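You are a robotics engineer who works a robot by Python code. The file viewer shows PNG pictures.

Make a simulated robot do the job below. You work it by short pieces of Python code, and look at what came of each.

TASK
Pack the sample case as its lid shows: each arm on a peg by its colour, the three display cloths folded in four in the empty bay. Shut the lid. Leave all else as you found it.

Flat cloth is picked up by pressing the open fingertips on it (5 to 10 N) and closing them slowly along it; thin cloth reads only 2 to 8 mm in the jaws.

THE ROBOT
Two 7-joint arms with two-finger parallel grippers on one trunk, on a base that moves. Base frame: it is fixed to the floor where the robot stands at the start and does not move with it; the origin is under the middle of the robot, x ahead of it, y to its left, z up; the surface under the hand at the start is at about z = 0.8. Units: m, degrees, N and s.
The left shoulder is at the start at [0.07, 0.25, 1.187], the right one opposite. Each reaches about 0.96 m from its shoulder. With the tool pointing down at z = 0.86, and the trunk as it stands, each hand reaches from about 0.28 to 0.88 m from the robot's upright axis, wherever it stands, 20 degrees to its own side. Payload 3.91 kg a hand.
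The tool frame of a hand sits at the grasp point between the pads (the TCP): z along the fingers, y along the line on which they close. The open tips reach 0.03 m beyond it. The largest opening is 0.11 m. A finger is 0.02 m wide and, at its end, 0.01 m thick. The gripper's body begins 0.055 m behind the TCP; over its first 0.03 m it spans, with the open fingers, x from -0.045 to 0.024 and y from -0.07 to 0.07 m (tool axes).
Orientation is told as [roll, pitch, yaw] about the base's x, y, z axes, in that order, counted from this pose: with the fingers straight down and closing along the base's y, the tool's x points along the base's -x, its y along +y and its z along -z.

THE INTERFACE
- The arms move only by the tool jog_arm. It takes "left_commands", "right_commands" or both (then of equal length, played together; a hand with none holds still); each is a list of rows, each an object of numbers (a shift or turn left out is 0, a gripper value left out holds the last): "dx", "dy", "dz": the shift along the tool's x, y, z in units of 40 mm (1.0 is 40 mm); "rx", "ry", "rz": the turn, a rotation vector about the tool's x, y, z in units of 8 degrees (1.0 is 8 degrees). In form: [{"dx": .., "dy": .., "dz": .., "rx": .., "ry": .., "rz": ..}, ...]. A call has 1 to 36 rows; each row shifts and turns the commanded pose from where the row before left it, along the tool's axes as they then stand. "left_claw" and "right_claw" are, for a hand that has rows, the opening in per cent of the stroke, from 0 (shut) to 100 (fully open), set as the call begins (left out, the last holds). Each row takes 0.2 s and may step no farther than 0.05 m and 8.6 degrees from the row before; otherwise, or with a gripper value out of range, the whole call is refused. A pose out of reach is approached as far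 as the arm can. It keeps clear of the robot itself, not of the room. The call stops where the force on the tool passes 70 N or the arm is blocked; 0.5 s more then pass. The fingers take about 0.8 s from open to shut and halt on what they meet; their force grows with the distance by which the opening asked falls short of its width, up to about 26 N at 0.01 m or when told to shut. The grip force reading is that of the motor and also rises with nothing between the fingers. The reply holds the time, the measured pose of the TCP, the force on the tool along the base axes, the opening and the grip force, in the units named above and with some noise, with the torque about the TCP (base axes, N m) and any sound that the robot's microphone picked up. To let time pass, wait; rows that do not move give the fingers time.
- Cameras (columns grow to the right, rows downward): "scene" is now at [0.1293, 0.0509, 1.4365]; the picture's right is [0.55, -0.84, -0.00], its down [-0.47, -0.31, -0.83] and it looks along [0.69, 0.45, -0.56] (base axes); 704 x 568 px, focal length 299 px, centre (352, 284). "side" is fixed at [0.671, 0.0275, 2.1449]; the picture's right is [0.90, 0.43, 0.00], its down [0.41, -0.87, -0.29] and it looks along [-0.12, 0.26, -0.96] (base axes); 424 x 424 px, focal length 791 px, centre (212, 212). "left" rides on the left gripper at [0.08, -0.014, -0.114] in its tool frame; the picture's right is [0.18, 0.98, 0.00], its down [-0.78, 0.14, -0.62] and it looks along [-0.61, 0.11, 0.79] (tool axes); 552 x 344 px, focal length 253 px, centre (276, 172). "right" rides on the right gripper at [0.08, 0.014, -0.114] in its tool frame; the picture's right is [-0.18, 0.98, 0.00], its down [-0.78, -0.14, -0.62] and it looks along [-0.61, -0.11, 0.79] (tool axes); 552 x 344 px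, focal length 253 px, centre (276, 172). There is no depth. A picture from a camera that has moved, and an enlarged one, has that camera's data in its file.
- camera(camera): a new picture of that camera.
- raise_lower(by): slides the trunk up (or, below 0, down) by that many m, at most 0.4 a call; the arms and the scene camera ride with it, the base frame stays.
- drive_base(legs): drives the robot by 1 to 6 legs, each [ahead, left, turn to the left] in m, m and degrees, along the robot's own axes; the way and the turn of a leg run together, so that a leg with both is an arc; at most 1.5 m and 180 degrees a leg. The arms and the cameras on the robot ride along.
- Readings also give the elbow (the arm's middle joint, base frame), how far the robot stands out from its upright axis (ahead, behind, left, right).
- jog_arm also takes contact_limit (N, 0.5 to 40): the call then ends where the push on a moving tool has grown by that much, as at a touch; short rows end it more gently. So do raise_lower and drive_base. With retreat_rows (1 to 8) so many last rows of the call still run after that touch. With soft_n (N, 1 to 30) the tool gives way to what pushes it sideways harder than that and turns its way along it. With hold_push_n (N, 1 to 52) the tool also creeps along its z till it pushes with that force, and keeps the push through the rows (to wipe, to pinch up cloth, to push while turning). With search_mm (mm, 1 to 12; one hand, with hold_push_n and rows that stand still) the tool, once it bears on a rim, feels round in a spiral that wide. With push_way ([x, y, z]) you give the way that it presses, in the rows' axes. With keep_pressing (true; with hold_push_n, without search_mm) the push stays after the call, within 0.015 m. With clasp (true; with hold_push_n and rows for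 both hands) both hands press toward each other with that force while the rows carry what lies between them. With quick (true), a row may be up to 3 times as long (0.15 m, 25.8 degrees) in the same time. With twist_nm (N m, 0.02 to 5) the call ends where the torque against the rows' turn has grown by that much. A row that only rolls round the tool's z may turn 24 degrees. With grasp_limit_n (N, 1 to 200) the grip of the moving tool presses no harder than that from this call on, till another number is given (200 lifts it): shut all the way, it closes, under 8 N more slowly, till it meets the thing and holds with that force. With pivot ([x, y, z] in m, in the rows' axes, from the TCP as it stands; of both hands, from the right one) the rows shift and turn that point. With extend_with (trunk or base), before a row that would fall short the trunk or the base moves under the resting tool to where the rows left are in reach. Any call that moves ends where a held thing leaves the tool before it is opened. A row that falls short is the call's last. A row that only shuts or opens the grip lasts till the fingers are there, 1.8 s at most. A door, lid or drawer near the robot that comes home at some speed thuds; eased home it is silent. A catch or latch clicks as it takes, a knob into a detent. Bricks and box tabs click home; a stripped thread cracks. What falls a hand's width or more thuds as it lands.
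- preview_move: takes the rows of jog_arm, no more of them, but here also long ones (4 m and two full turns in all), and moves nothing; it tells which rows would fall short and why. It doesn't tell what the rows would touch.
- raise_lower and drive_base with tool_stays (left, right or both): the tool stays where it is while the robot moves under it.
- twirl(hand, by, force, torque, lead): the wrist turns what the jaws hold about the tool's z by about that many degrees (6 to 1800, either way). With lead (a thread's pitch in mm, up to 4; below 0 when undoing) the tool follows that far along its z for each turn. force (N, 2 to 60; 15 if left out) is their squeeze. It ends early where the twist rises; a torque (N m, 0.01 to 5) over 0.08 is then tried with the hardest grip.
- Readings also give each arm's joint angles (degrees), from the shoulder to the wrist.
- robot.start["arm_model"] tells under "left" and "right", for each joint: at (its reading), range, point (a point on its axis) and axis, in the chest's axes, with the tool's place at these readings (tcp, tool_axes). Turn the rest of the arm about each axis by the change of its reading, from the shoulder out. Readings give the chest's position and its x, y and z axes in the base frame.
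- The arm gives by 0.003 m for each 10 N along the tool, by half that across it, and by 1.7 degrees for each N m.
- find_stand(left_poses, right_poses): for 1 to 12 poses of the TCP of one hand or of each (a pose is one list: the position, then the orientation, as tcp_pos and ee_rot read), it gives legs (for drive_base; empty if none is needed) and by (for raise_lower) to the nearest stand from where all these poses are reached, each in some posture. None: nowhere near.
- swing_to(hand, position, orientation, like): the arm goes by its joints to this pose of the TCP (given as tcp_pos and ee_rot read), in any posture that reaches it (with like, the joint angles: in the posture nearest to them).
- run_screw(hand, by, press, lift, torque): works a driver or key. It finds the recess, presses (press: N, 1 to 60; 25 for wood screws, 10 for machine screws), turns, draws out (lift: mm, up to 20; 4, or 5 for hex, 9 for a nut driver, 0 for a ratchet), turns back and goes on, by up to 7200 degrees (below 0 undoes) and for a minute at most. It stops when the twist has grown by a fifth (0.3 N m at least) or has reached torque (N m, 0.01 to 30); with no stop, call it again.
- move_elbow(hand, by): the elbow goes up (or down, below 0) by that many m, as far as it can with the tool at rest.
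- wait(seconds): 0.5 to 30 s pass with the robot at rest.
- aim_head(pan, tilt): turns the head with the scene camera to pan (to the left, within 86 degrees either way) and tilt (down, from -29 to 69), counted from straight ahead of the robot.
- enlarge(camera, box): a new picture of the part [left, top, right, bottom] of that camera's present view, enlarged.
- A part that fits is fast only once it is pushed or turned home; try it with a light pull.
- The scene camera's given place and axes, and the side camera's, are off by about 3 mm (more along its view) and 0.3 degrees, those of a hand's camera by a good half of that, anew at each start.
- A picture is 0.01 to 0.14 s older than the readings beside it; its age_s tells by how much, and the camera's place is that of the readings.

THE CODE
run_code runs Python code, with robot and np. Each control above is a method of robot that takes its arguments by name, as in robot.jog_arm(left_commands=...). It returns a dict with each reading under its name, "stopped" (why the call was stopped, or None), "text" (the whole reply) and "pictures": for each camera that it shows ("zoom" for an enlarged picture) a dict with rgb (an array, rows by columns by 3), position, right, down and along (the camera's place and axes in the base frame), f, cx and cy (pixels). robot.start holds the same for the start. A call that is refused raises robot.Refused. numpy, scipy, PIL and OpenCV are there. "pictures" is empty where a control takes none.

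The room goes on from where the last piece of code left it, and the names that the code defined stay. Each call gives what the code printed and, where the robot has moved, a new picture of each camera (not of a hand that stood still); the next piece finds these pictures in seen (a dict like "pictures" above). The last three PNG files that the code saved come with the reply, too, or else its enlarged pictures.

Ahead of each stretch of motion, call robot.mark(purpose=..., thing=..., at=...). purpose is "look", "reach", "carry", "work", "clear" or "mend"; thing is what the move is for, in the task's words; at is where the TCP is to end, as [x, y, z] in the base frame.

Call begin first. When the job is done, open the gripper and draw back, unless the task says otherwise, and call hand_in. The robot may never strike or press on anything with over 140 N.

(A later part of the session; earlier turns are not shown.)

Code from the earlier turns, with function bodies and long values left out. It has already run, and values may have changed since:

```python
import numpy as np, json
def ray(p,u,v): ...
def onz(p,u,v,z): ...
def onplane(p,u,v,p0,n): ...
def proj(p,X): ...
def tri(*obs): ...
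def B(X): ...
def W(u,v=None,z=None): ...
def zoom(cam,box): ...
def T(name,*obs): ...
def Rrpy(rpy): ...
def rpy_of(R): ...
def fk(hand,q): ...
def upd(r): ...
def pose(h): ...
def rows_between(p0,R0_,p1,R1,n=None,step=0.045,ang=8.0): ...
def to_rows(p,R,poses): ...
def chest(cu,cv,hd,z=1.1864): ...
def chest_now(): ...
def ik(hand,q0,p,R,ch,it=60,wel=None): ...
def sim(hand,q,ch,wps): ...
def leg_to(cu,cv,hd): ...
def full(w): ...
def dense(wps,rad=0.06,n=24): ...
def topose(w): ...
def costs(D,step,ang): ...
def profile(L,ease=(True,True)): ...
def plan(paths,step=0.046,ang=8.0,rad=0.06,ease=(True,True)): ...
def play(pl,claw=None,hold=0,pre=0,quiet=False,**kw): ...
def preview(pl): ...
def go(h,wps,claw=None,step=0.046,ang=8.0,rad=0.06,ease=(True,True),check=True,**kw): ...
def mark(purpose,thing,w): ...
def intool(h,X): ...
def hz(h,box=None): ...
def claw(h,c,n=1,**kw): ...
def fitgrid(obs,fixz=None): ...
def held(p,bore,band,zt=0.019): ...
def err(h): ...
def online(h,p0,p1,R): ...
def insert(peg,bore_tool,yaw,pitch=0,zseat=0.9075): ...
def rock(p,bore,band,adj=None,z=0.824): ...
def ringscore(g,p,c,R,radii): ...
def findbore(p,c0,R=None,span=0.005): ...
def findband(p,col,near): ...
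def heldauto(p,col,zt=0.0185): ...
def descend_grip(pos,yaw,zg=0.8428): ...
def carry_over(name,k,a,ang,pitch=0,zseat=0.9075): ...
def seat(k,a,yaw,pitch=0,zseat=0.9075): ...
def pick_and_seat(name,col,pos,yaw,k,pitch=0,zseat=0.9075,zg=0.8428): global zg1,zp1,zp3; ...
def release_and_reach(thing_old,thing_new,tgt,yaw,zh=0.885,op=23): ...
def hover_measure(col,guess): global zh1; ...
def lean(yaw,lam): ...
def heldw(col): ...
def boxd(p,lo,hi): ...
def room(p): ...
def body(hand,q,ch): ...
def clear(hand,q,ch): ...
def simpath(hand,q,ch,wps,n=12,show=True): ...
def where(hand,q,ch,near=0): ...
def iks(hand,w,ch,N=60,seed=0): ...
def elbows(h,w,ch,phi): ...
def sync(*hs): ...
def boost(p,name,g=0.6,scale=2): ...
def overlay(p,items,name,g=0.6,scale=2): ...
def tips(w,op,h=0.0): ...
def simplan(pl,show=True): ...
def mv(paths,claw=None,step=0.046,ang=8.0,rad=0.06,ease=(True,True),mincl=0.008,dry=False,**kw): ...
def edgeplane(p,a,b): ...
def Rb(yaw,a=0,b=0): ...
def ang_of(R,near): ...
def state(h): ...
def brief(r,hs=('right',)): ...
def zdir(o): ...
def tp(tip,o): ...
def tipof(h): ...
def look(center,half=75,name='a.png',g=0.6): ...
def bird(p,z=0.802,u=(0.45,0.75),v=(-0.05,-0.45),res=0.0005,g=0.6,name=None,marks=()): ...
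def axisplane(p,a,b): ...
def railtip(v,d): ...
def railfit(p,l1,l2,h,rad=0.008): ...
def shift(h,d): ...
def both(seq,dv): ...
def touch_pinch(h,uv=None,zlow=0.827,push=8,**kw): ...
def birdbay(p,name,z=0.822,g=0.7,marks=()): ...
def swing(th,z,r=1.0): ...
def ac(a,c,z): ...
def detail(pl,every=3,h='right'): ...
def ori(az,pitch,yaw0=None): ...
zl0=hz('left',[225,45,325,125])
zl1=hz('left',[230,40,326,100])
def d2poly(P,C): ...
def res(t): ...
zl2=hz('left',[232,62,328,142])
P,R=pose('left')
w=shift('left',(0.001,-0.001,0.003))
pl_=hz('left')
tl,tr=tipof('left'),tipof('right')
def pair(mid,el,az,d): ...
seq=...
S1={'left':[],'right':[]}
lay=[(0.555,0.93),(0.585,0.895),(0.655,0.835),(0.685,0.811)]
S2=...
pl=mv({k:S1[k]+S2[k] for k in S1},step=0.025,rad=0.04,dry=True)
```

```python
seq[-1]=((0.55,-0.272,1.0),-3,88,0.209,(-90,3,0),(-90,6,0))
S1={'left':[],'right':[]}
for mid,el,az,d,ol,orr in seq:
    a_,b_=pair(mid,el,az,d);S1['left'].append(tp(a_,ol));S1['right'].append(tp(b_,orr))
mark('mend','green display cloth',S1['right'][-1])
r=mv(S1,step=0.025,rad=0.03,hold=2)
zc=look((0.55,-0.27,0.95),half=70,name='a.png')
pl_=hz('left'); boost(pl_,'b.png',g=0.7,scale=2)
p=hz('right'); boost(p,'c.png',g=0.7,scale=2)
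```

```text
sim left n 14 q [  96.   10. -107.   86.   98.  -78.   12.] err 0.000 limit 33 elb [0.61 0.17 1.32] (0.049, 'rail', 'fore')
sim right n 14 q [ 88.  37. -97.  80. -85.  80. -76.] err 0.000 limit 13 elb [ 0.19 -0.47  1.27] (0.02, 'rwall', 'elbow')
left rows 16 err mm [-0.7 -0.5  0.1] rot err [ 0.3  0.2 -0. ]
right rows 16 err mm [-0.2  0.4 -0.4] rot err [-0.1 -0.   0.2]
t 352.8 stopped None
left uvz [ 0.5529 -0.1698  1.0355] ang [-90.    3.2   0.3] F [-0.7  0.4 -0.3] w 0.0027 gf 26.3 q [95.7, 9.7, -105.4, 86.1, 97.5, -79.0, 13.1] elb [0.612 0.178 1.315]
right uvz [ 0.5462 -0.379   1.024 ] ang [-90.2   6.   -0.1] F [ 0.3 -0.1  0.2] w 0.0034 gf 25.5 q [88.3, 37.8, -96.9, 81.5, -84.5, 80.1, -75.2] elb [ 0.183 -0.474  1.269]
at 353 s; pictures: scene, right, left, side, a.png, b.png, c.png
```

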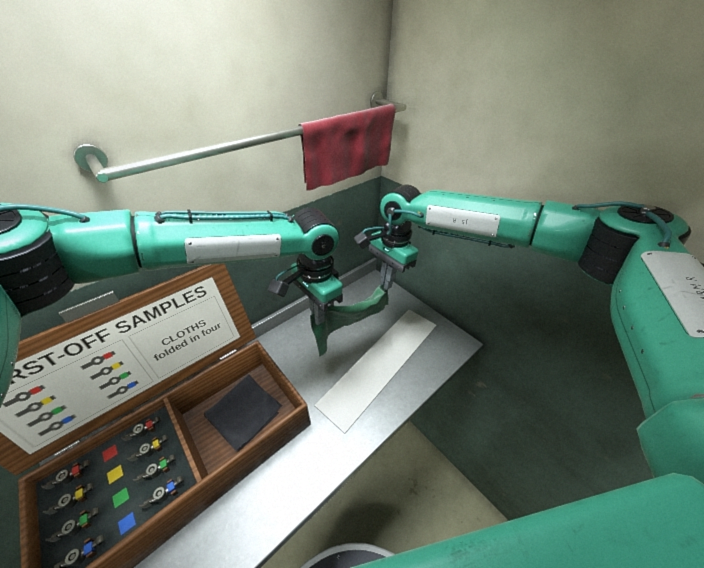

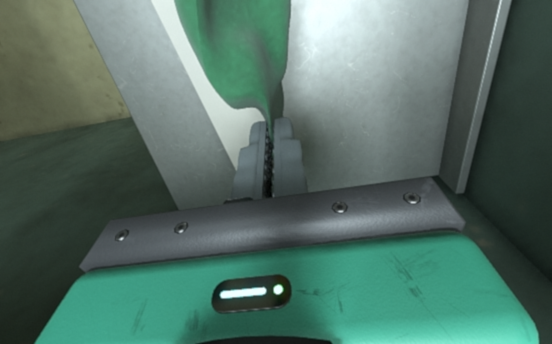

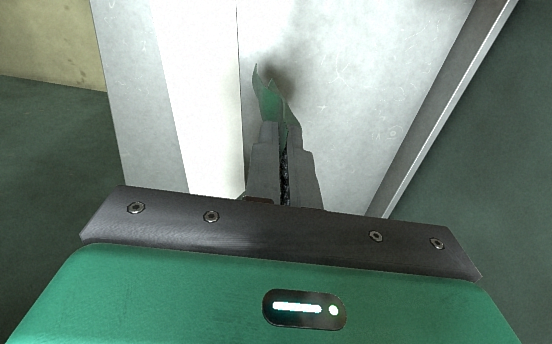

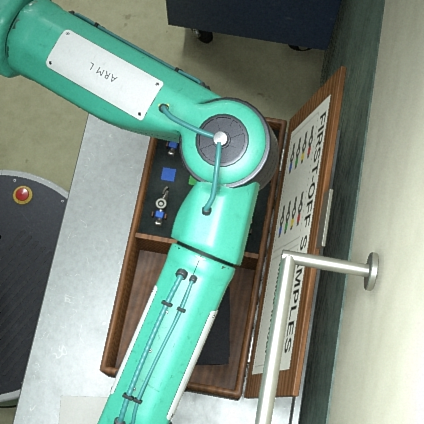

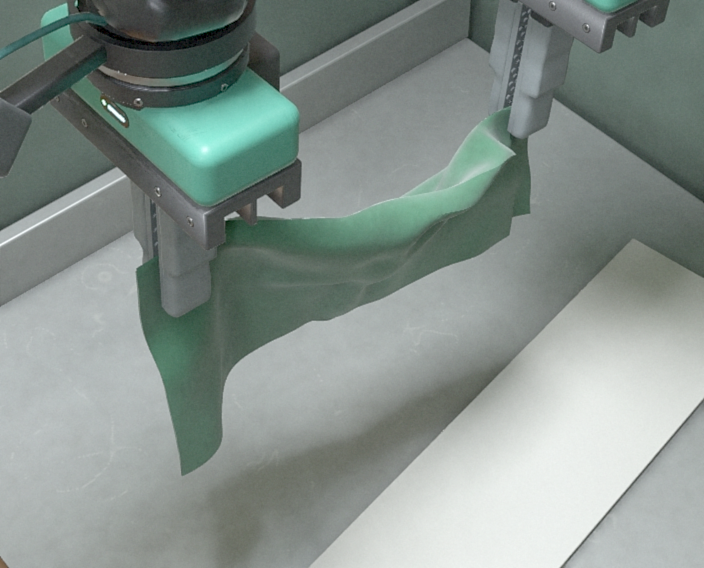

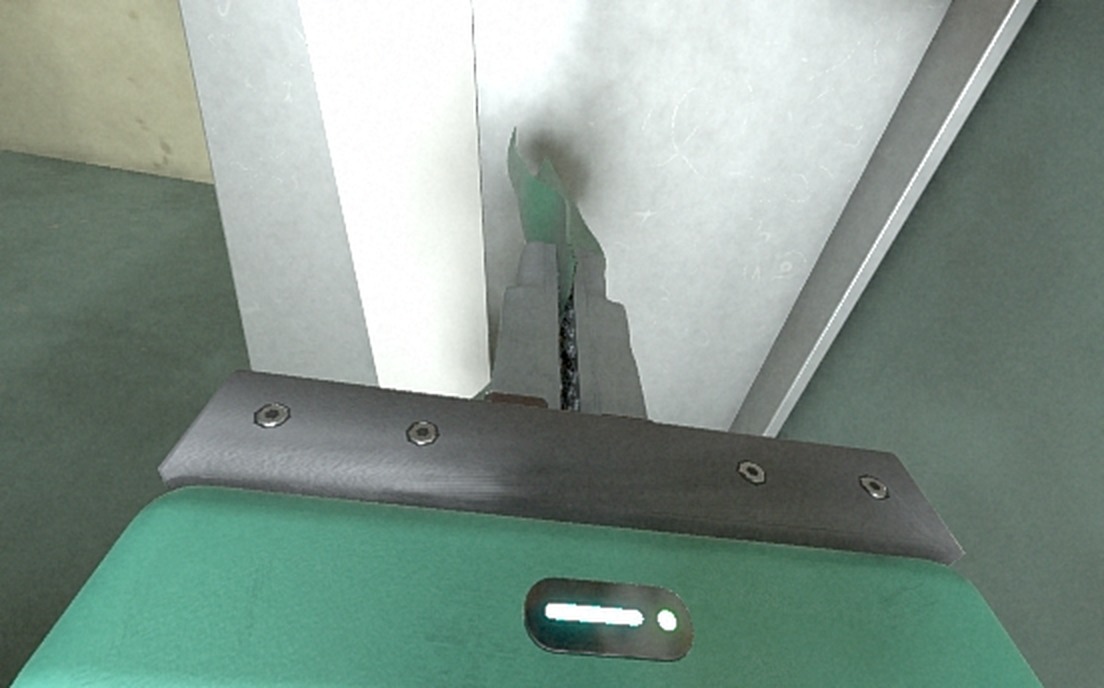

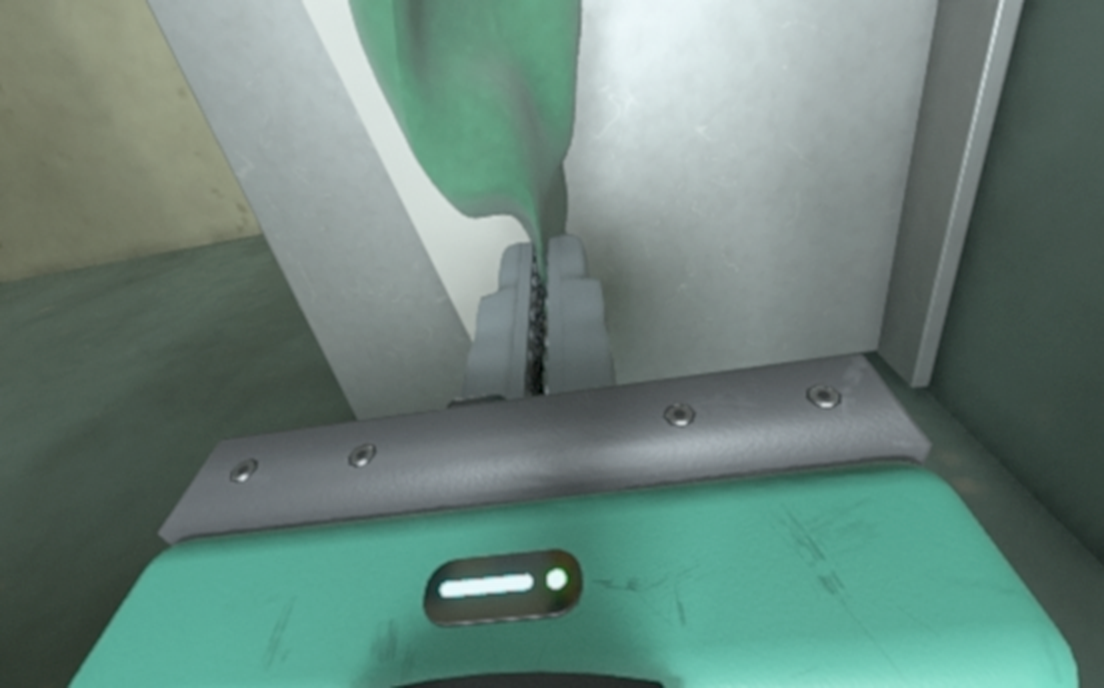

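```python
Sx=robot.camera(camera='scene')['pictures']['scene']
zc=zoom('scene',[305,280,400,357]); boost(zc,'a.png',g=0.55,scale=2)
zl=hz('left',[235,50,335,135]); boost(zl,'b.png',g=0.8,scale=2)
for nm,(x,y) in dict(leftlow=(183,475),midlow=(380,300),rightlow=(515,240),rightlow2=(530,213),midtop=(340,218),lefttop=(140,268)).items():
    zz=look.__globals__['zc']
zc0=look((0.55,-0.27,0.95),half=70,name='c.png')
def onu(p,x,y,u):
    o_,d_=ray(p,x,y);ob,db=B(o_),B(d_);return ob+db*(u-ob[0])/db[0]
for nm,(x,y) in dict(leftlow=(183,475),knee=(228,375),midlow=(380,300),rightlow=(515,240),rightlow2=(530,213),midtop=(340,218),lefttop=(140,268),righttop=(500,112)).items():
    print(nm,onu(zc0,x,y,0.55).round(3))
```

```text
leftlow [ 0.55  -0.16   0.888]
knee [ 0.55  -0.192  0.941]
midlow [ 0.55  -0.289  0.922]
rightlow [ 0.55  -0.39   0.897]
rightlow2 [ 0.55  -0.4    0.911]
midtop [ 0.55  -0.262  1.002]
lefttop [ 0.55  -0.153  1.046]
righttop [ 0.55  -0.368  1.007]
at 353 s; pictures: a.png, b.png, c.png
```

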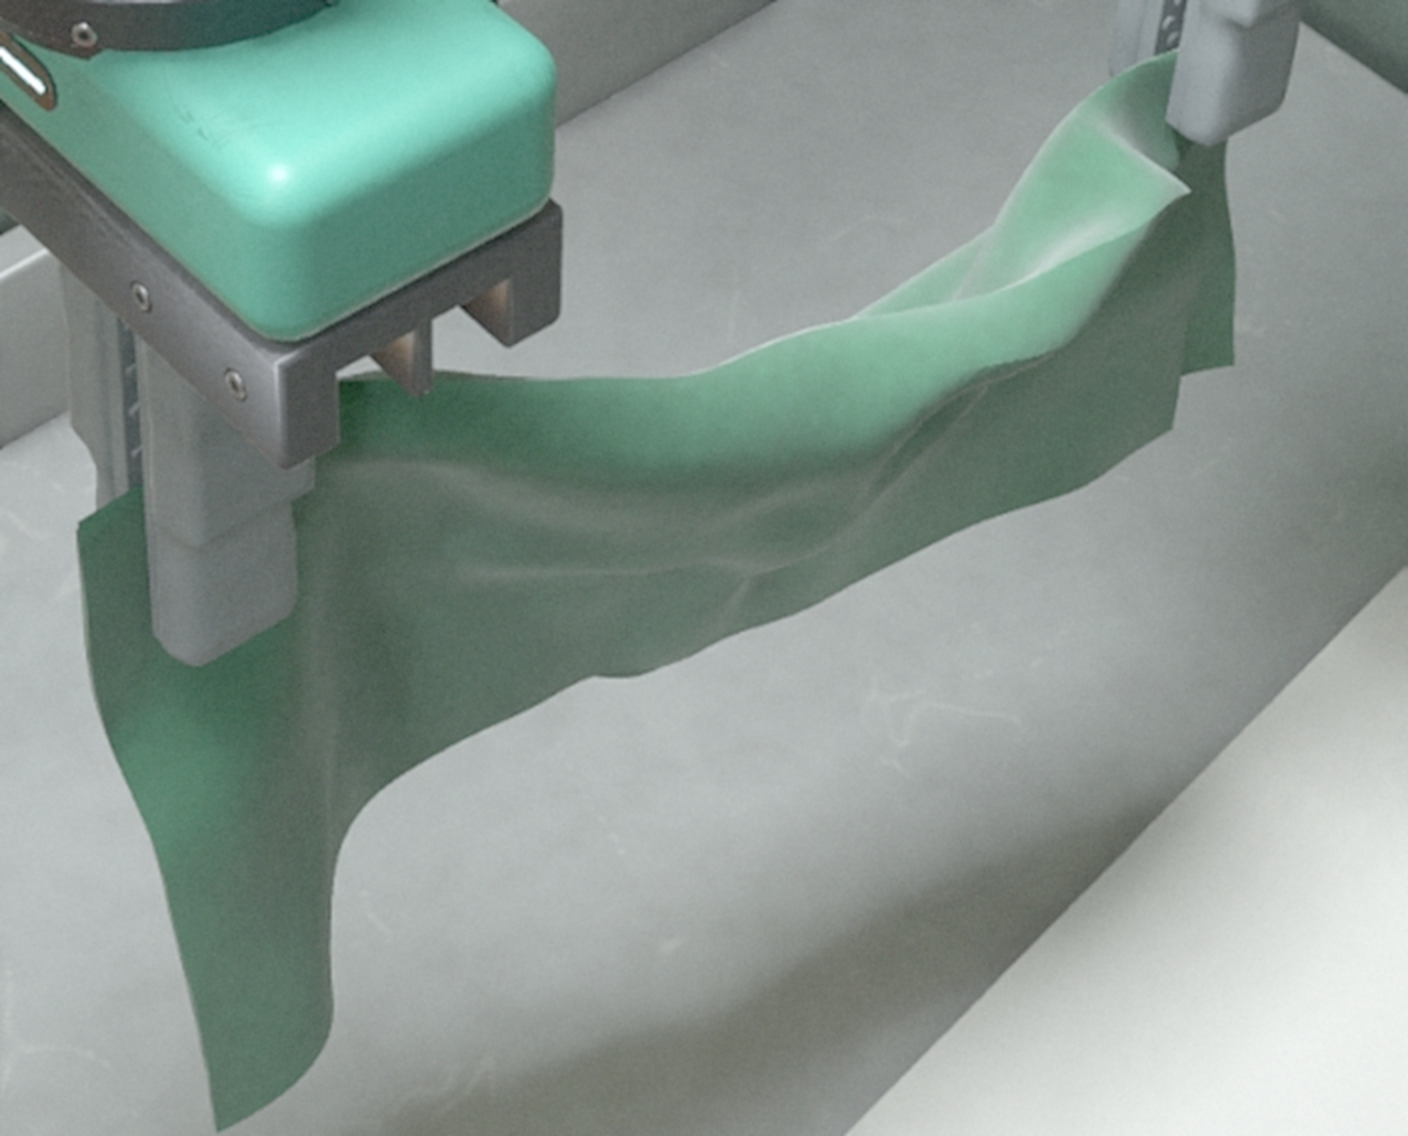

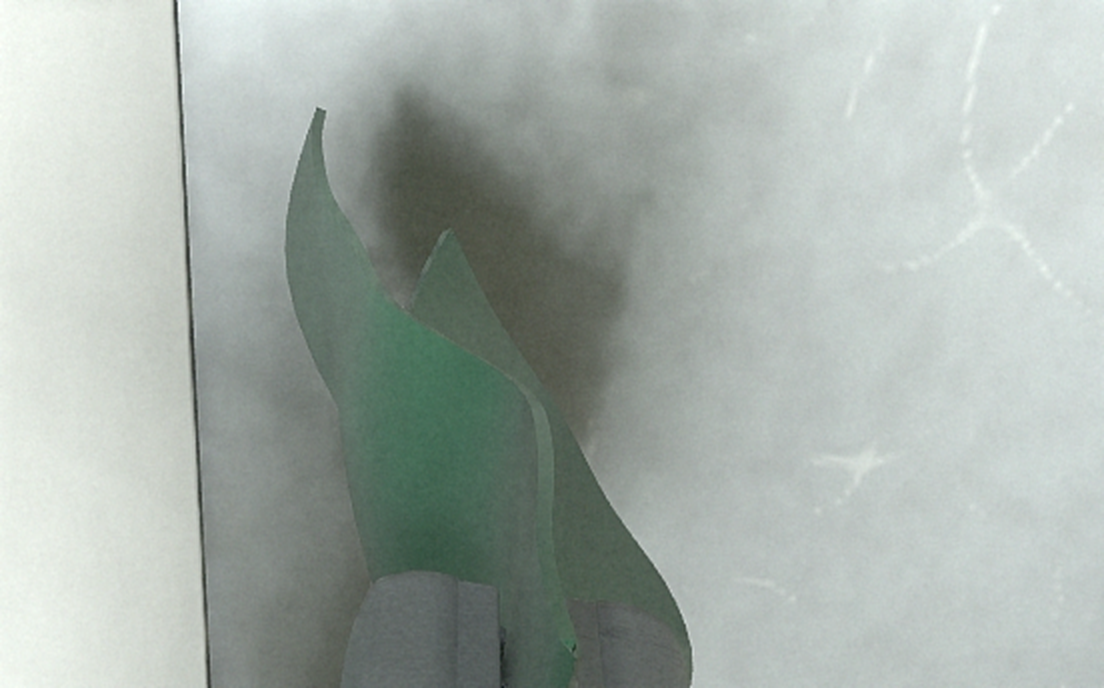

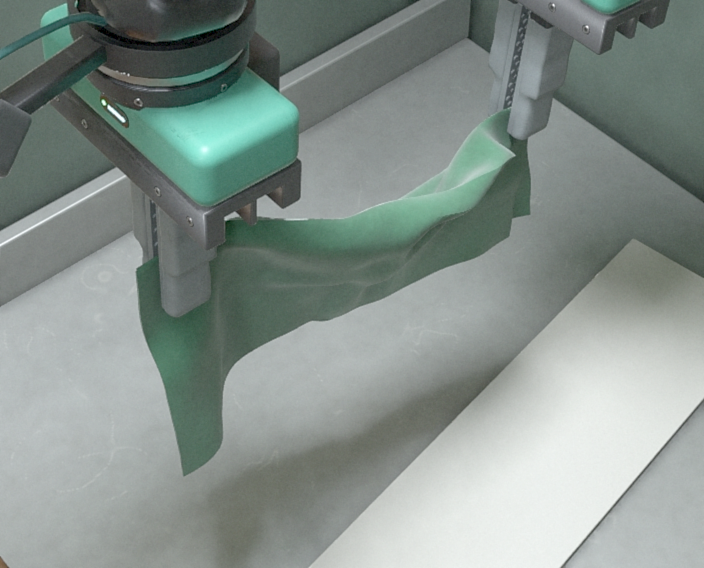

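```python
tl,tr=tipof('left'),tipof('right')
r=mv({'left':[tp(tl+[0,0.016,0.002],(-90,0,0))],'right':[tp(tr+[0,0.004,-0.002],(-90,13,0))]},step=0.006,ang=3,hold=2)
print(np.linalg.norm(tipof('left')-tipof('right')))
zc=zoom('scene',[300,280,400,361]); boost(zc,'a.png',g=0.55,scale=2)
pl_=hz('left'); boost(pl_,'b.png',g=0.8,scale=2)
p=hz('right'); boost(p,'c.png',g=0.7,scale=2)
```

```text
sim left n 5 q [  96.   14. -105.   91.   96.  -76.   14.] err 0.000 limit 33 elb [0.62 0.2  1.32] (0.049, 'rail', 'fore')
sim right n 5 q [ 86.  38. -95.  78. -79.  80. -80.] err 0.000 limit 35 elb [ 0.18 -0.48  1.25] (0.018, 'rwall', 'elbow')
left rows 7 err mm [-0.5 -0.9  0.3] rot err [0.1 0.4 0.1]
right rows 7 err mm [ 0.2  1.3 -0.1] rot err [-0.1  0.2  0.1]
t 355.9 stopped None
left uvz [ 0.5523 -0.1529  1.0378] ang [-90.1   0.4   0.1] F [-1.2  0.5 -0.6] w 0.0027 gf 25.9 q [95.9, 13.4, -105.0, 91.3, 95.6, -76.5, 14.8] elb [0.621 0.202 1.316]
right uvz [ 0.5464 -0.3773  1.0213] ang [-90.1  13.2  -0.1] F [0.4 0.2 0.2] w 0.0034 gf 25.6 q [86.0, 38.4, -94.2, 78.8, -78.9, 80.0, -79.7] elb [ 0.178 -0.475  1.257]
0.21836544893029045
at 357 s; pictures: scene, right, left, side, a.png, b.png, c.png
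```

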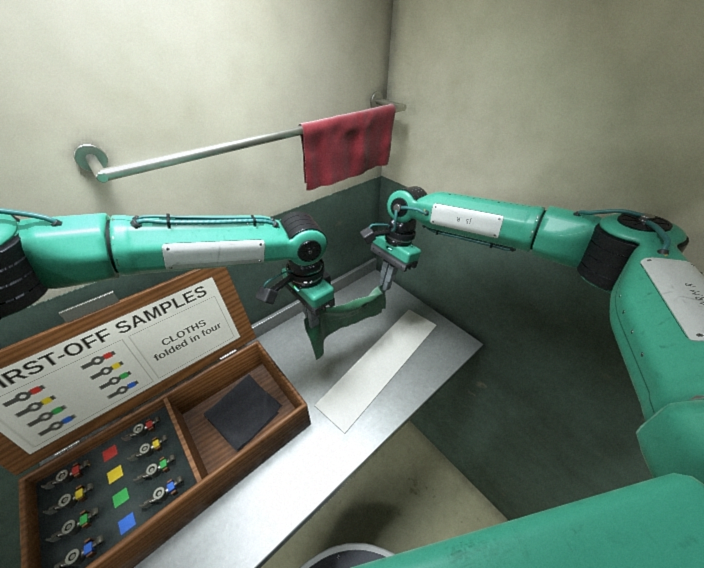

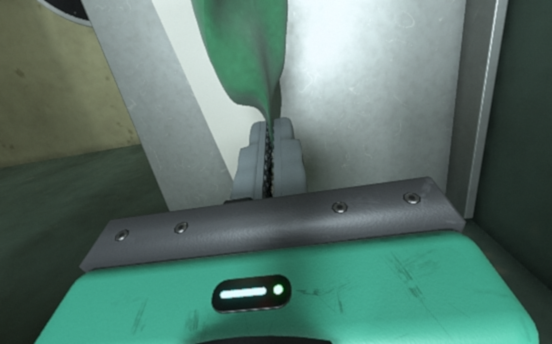

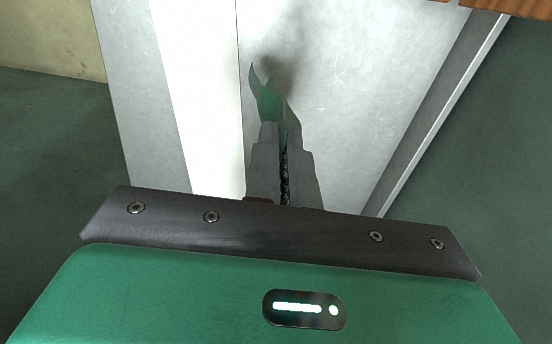

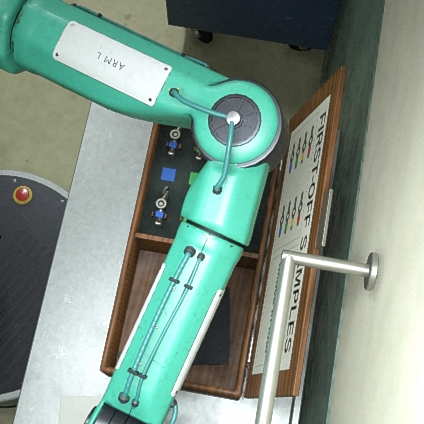

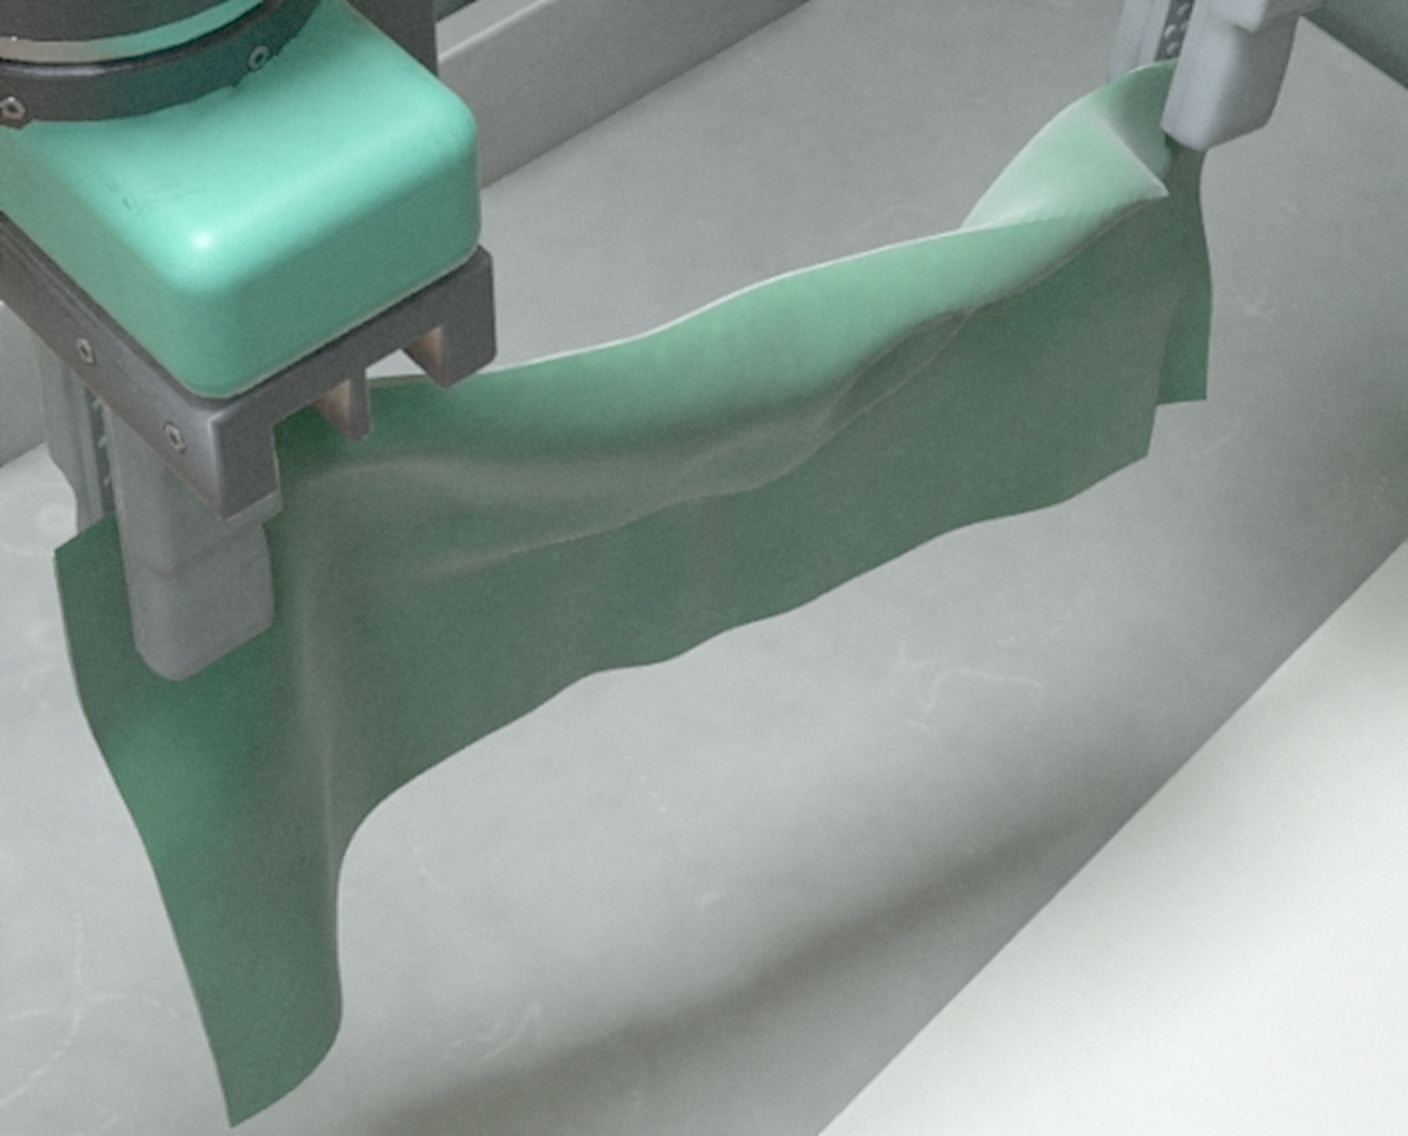

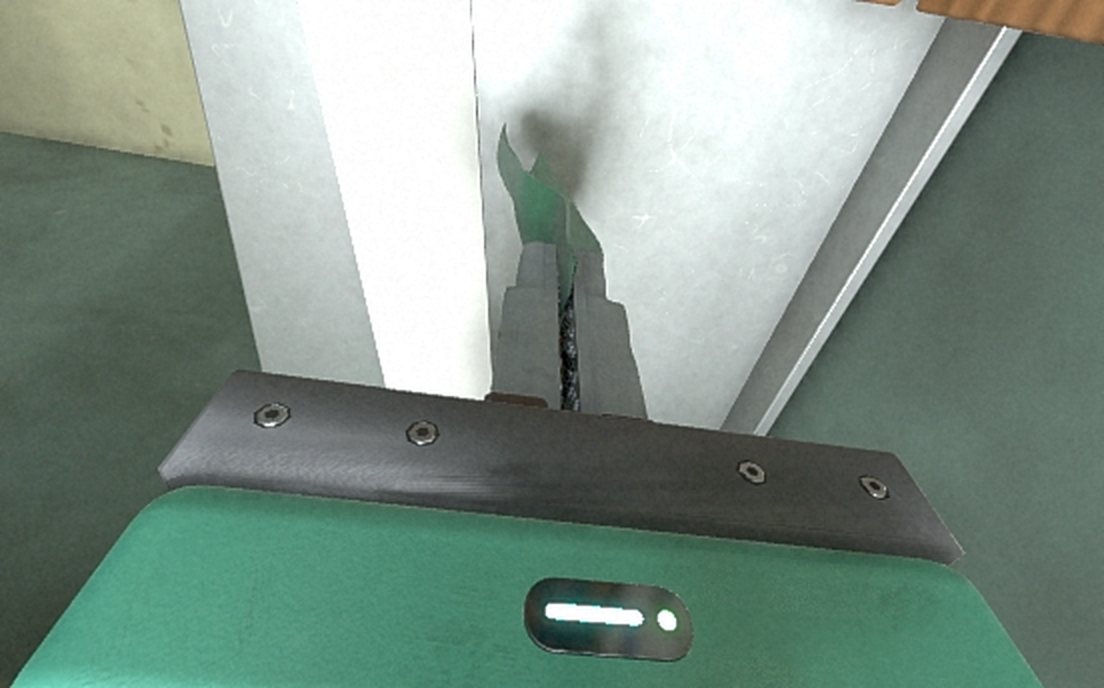

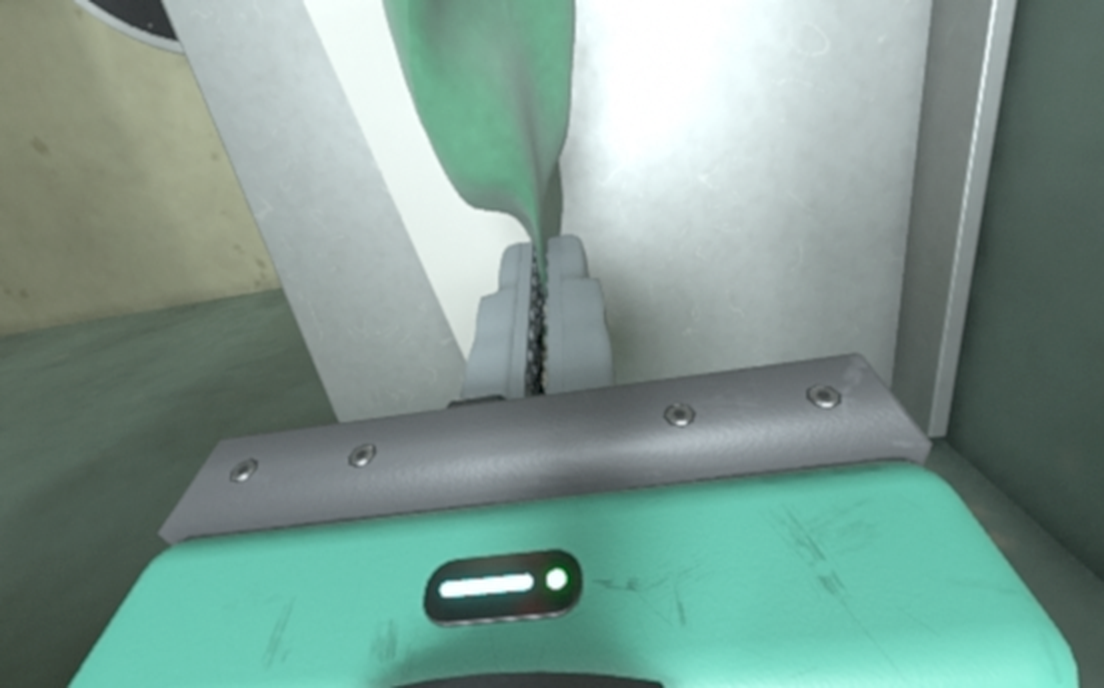

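```python
lay=[(0.525,0.945,2,8),(0.535,0.915,4,8),(0.575,0.885,6,9),(0.640,0.835,9,9),(0.672,0.812,10,6),(0.680,0.810,10,5)]
S2={'left':[tp((u+0.004,-0.160,z+0.008*min(1,(z-0.81)/0.03)),(-90,al,0)) for u,z,al,ar in lay],'right':[tp((u-0.010,-0.379,z+0.003-0.010*min(1,(z-0.81)/0.03)),(-90,ar,-2)) for u,z,al,ar in lay]}
pl=mv(S2,step=0.017,rad=0.025,dry=True);detail(pl,3,'right');detail(pl,3,'left')
```

```text
sim left n 18 q [  77.   -0. -113.   45.   94.  -74.  -15.] err 0.000 limit 23 elb [0.57 0.12 1.18] (0.024, 'lid', 'cam')
sim right n 18 q [  72.    8.  -97.   28.  -85.   69. -100.] err 0.000 limit 26 elb [ 0.32 -0.33  1.16] (0.009, 'rwall', 'elbow')
0 [ 0.542 -0.379  1.015] [-90.  12.  -0.] [ 86.  38. -95.  79. -80.  79. -80.] arms 0.094 wrist cam {'rwall': (0.017, 'elbow')}
3 [ 0.52  -0.382  0.974] [-90.   9.  -2.] [ 83.  41. -97.  84. -86.  74. -77.] arms 0.078 wrist cam {'rwall': (0.009, 'elbow')}
6 [ 0.536 -0.383  0.93 ] [-90.   8.  -2.] [ 80.  38. -98.  78. -87.  71. -79.] arms 0.069 wrist cam {'rwall': (0.02, 'elbow')}
9 [ 0.576 -0.384  0.899] [-90.   9.  -2.] [ 77.  31. -98.  66. -86.  70. -84.] arms 0.066 wrist cam {}
12 [ 0.615 -0.384  0.87 ] [-90.   9.  -2.] [ 75.  23. -97.  52. -84.  69. -90.] arms 0.061 fore cam {}
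15 [ 0.654 -0.382  0.848] [-90.   7.  -2.] [ 73.  13. -97.  36. -84.  69. -97.] arms 0.046 fore cam {}
17 [ 0.669 -0.382  0.843] [-90.   5.  -2.] [  72.    8.  -97.   28.  -85.   69. -100.] arms 0.040 fore cam {}
0 [ 0.55  -0.153  1.031] [-90.   0.   0.] [  95.   13. -105.   91.   95.  -76.   15.] arms 0.094 cam wrist {}
3 [ 0.534 -0.16   0.99 ] [-90.   2.   0.] [  92.   10. -108.   89.   93.  -74.   17.] arms 0.078 cam wrist {}
6 [ 0.551 -0.162  0.945] [-90.   5.   0.] [  88.    8. -110.   83.   92.  -74.   13.] arms 0.069 cam wrist {}
9 [ 0.591 -0.163  0.914] [-90.   7.   0.] [  86.    7. -111.   74.   92.  -74.    6.] arms 0.066 cam wrist {}
12 [ 0.631 -0.164  0.882] [-90.   8.   0.] [  82.    5. -112.   63.   93.  -74.   -2.] arms 0.061 cam fore {}
15 [ 0.669 -0.165  0.849] [-90.  10.   0.] [  78.    1. -113.   50.   94.  -74.  -11.] arms 0.046 cam fore {}
17 [ 0.684 -0.165  0.84 ] [-90.  10.   0.] [  77.   -0. -113.   45.   94.  -74.  -15.] arms 0.040 cam fore {'lid': (0.024, 'cam')}
at 360 s; pictures: scene, side
```

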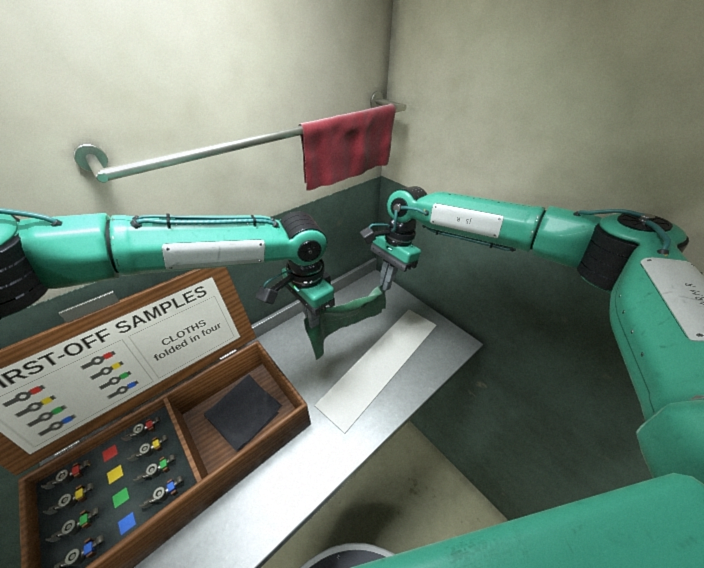

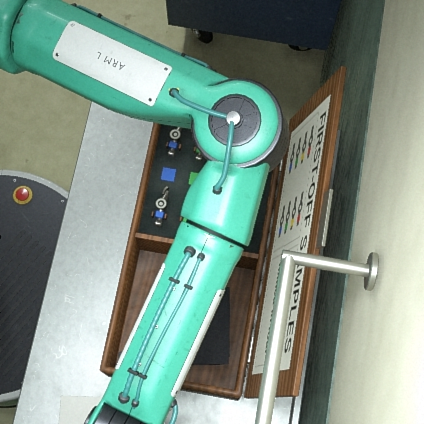

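```python
dv=[0.016,0.016,0.012,0.004,0,0]
S2={'left':[tp((u+0.004,-0.160+d,z+0.008*min(1,(z-0.81)/0.03)),(-90,al,0)) for (u,z,al,ar),d in zip(lay,dv)],'right':[tp((u-0.010,-0.379+d,z+0.003-0.010*min(1,(z-0.81)/0.03)),(-90,ar,-2)) for (u,z,al,ar),d in zip(lay,dv)]}
mark('mend','green display cloth',S2['right'][-1])
r=mv(S2,step=0.017,rad=0.025)
zc=look((0.62,-0.27,0.81),half=62,name='a.png')
bird(zc,z=0.803,u=(0.50,0.76),v=(-0.10,-0.44),res=0.0004,name='b.png')
p=hz('right'); boost(p,'c.png',g=0.7,scale=2)
```

```text
sim left n 19 q [  77.   -0. -112.   45.   94.  -74.  -15.] err 0.000 limit 23 elb [0.57 0.12 1.18] (0.024, 'lid', 'cam')
sim right n 19 q [  72.    8.  -97.   28.  -85.   69. -100.] err 0.000 limit 26 elb [ 0.32 -0.33  1.16] (0.01, 'rwall', 'elbow')
left rows 19 err mm [-0.6  0.3 -0.2] rot err [ 0.1  0.  -0.3]
right rows 19 err mm [1.2 1.9 0.8] rot err [-0.2  0.2  0.3]
t 363.9 stopped None
left uvz [ 0.6834 -0.1649  0.8393] ang [-89.7  10.    0.1] F [-1.2  0.7  0.5] w 0.0027 gf 26.0 q [77.0, 0.2, -112.2, 45.9, 93.3, -74.6, -13.5] elb [0.574 0.124 1.184]
right uvz [ 0.6702 -0.3797  0.8437] ang [-90.3   5.2  -2.2] F [0.  0.  3.2] w 0.0034 gf 26.2 q [72.5, 9.7, -95.9, 31.0, -85.8, 68.9, -97.7] elb [ 0.314 -0.338  1.16 ]
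at 364 s; pictures: scene, right, left, side, a.png, b.png, c.png
```

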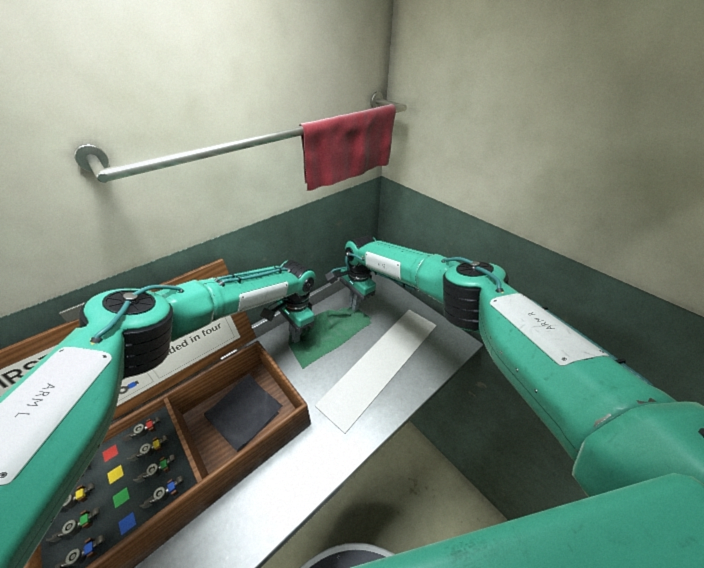

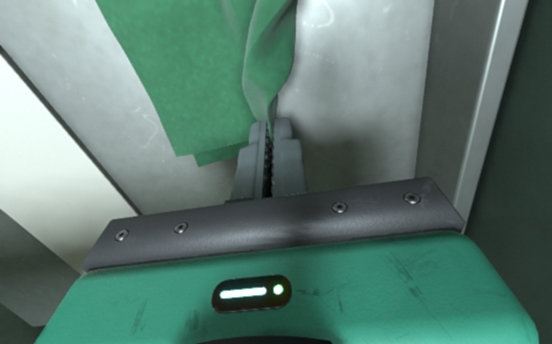

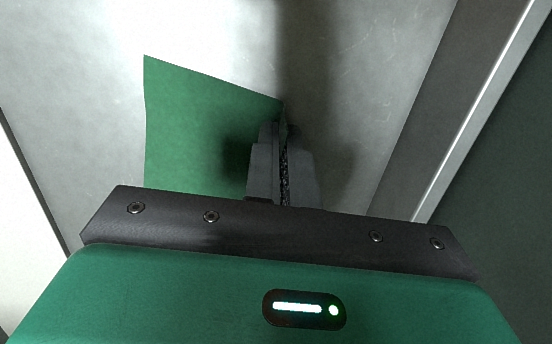

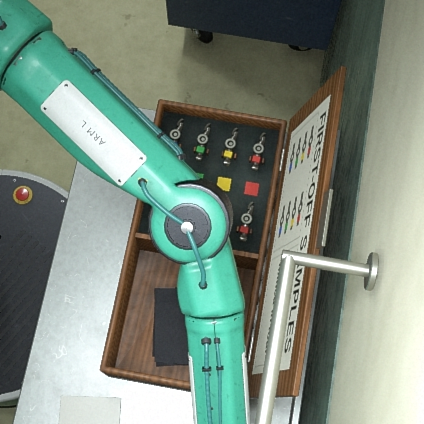

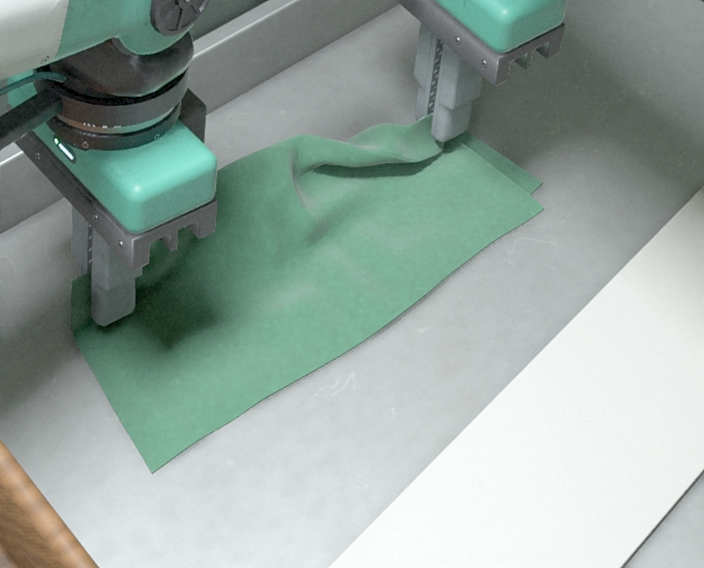

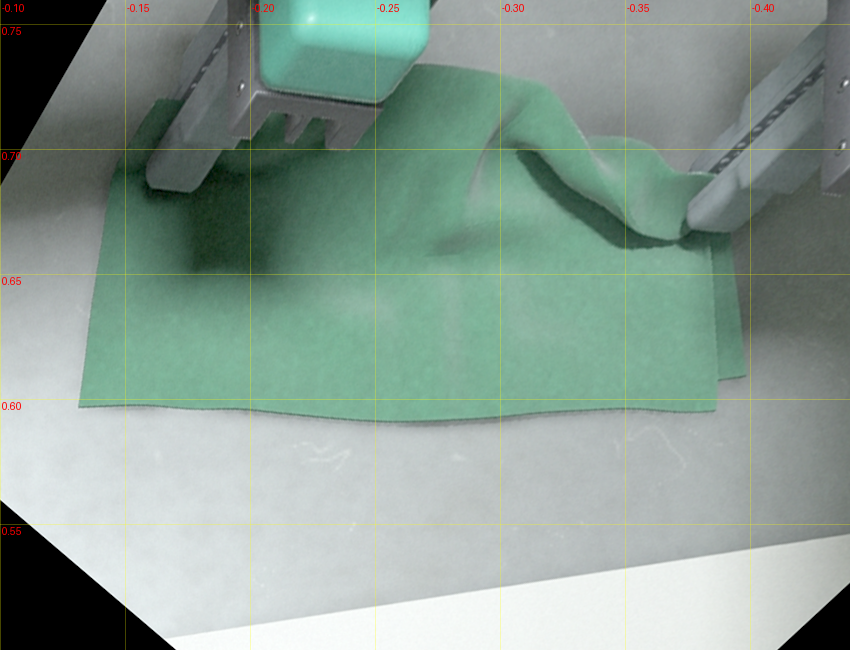

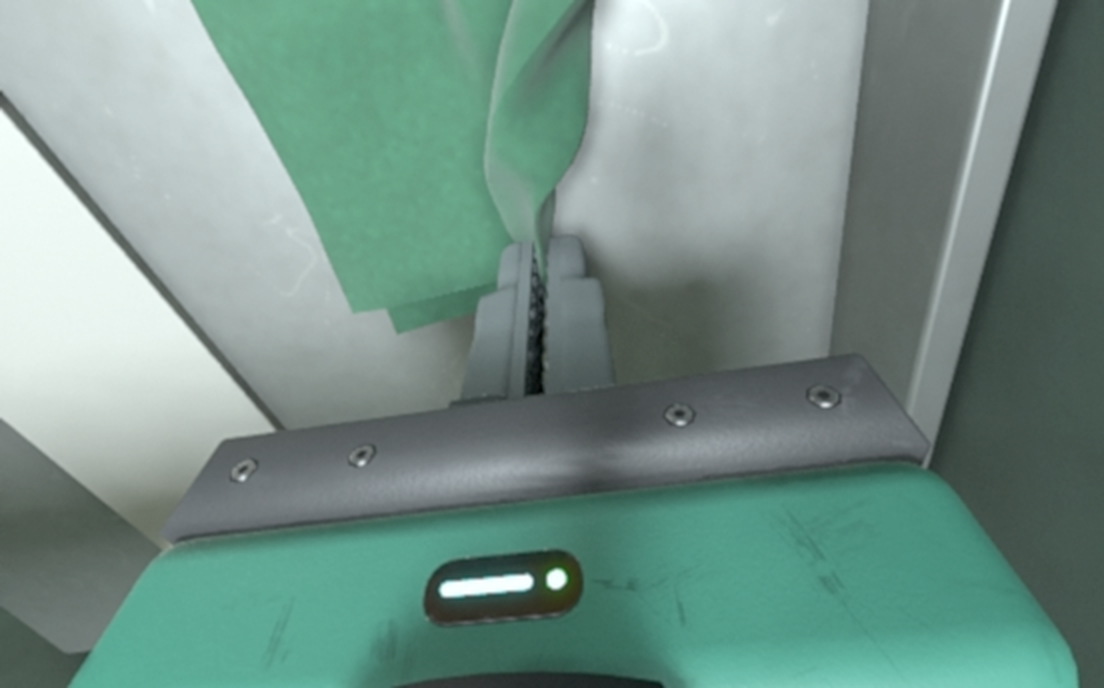

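```python
tl,tr=tipof('left'),tipof('right')
mark('clear','green display cloth',tp(tr+[0.012,0,0.055],(-90,3,-4)))
r=mv({'left':[tp(tl+[0.002,0,0.003],(-90,10,0))],'right':[tp(tr+[0.003,0,0.006],(-90,5,-2))]},step=0.008,ease=(False,False),quiet=True)
r=mv({'left':[tp(tl+[0.006,0,0.02],(-90,10,0)),tp(tl+[0.0,-0.005,0.06],(-90,9,-3))],'right':[tp(tr+[0.014,0,0.016],(-90,4,-4)),tp(tr+[0.012,0,0.058],(-90,3,-4))]},claw={'left':36,'right':44},step=0.012,rad=0.01)
zc=look((0.64,-0.27,0.81),half=62,name='a.png')
bird(zc,z=0.803,u=(0.52,0.78),v=(-0.10,-0.44),res=0.0004,name='b.png')
p=hz('right'); boost(p,'c.png',g=0.7,scale=2)
```

```text
sim left n 2 q [  77.    0. -112.   45.   94.  -75.  -15.] err 0.000 limit 23 elb [0.57 0.12 1.18] (0.023, 'lid', 'cam')
sim right n 2 q [  73.    8.  -96.   27.  -85.   70. -100.] err 0.000 limit 25 elb [ 0.32 -0.33  1.16] (0.052, 'bwall', 'body')
sim left n 7 q [  83.    3. -112.   55.   93.  -76.   -9.] err 0.000 limit 23 elb [0.59 0.14 1.22] (0.023, 'lid', 'cam')
sim right n 7 q [ 77.  12. -97.  38. -87.  71. -93.] err 0.000 limit 26 elb [ 0.31 -0.36  1.19] (0.045, 'bwall', 'body')
left rows 7 err mm [-0.4  0.9 -0.3] rot err [0.2 0.1 0. ]
right rows 7 err mm [-0.1  2.1  0.2] rot err [-0.1  0.1  0.2]
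t 367.2 stopped None
left uvz [ 0.6814 -0.1685  0.899 ] ang [-90.    9.1  -2.8] F [-0.7  0.4 -0.4] w 0.0395 gf 0.1 q [83.2, 3.3, -112.1, 55.8, 92.6, -76.1, -7.9] elb [0.593 0.139 1.228]
right uvz [ 0.6812 -0.3765  0.9019] ang [-90.2   3.1  -4.1] F [ 0.1 -0.1  0.2] w 0.0483 gf 0.0 q [77.4, 13.3, -96.8, 40.7, -87.7, 70.1, -90.9] elb [ 0.306 -0.363  1.195]
at 367 s; pictures: scene, right, left, side, a.png, b.png, c.png
```

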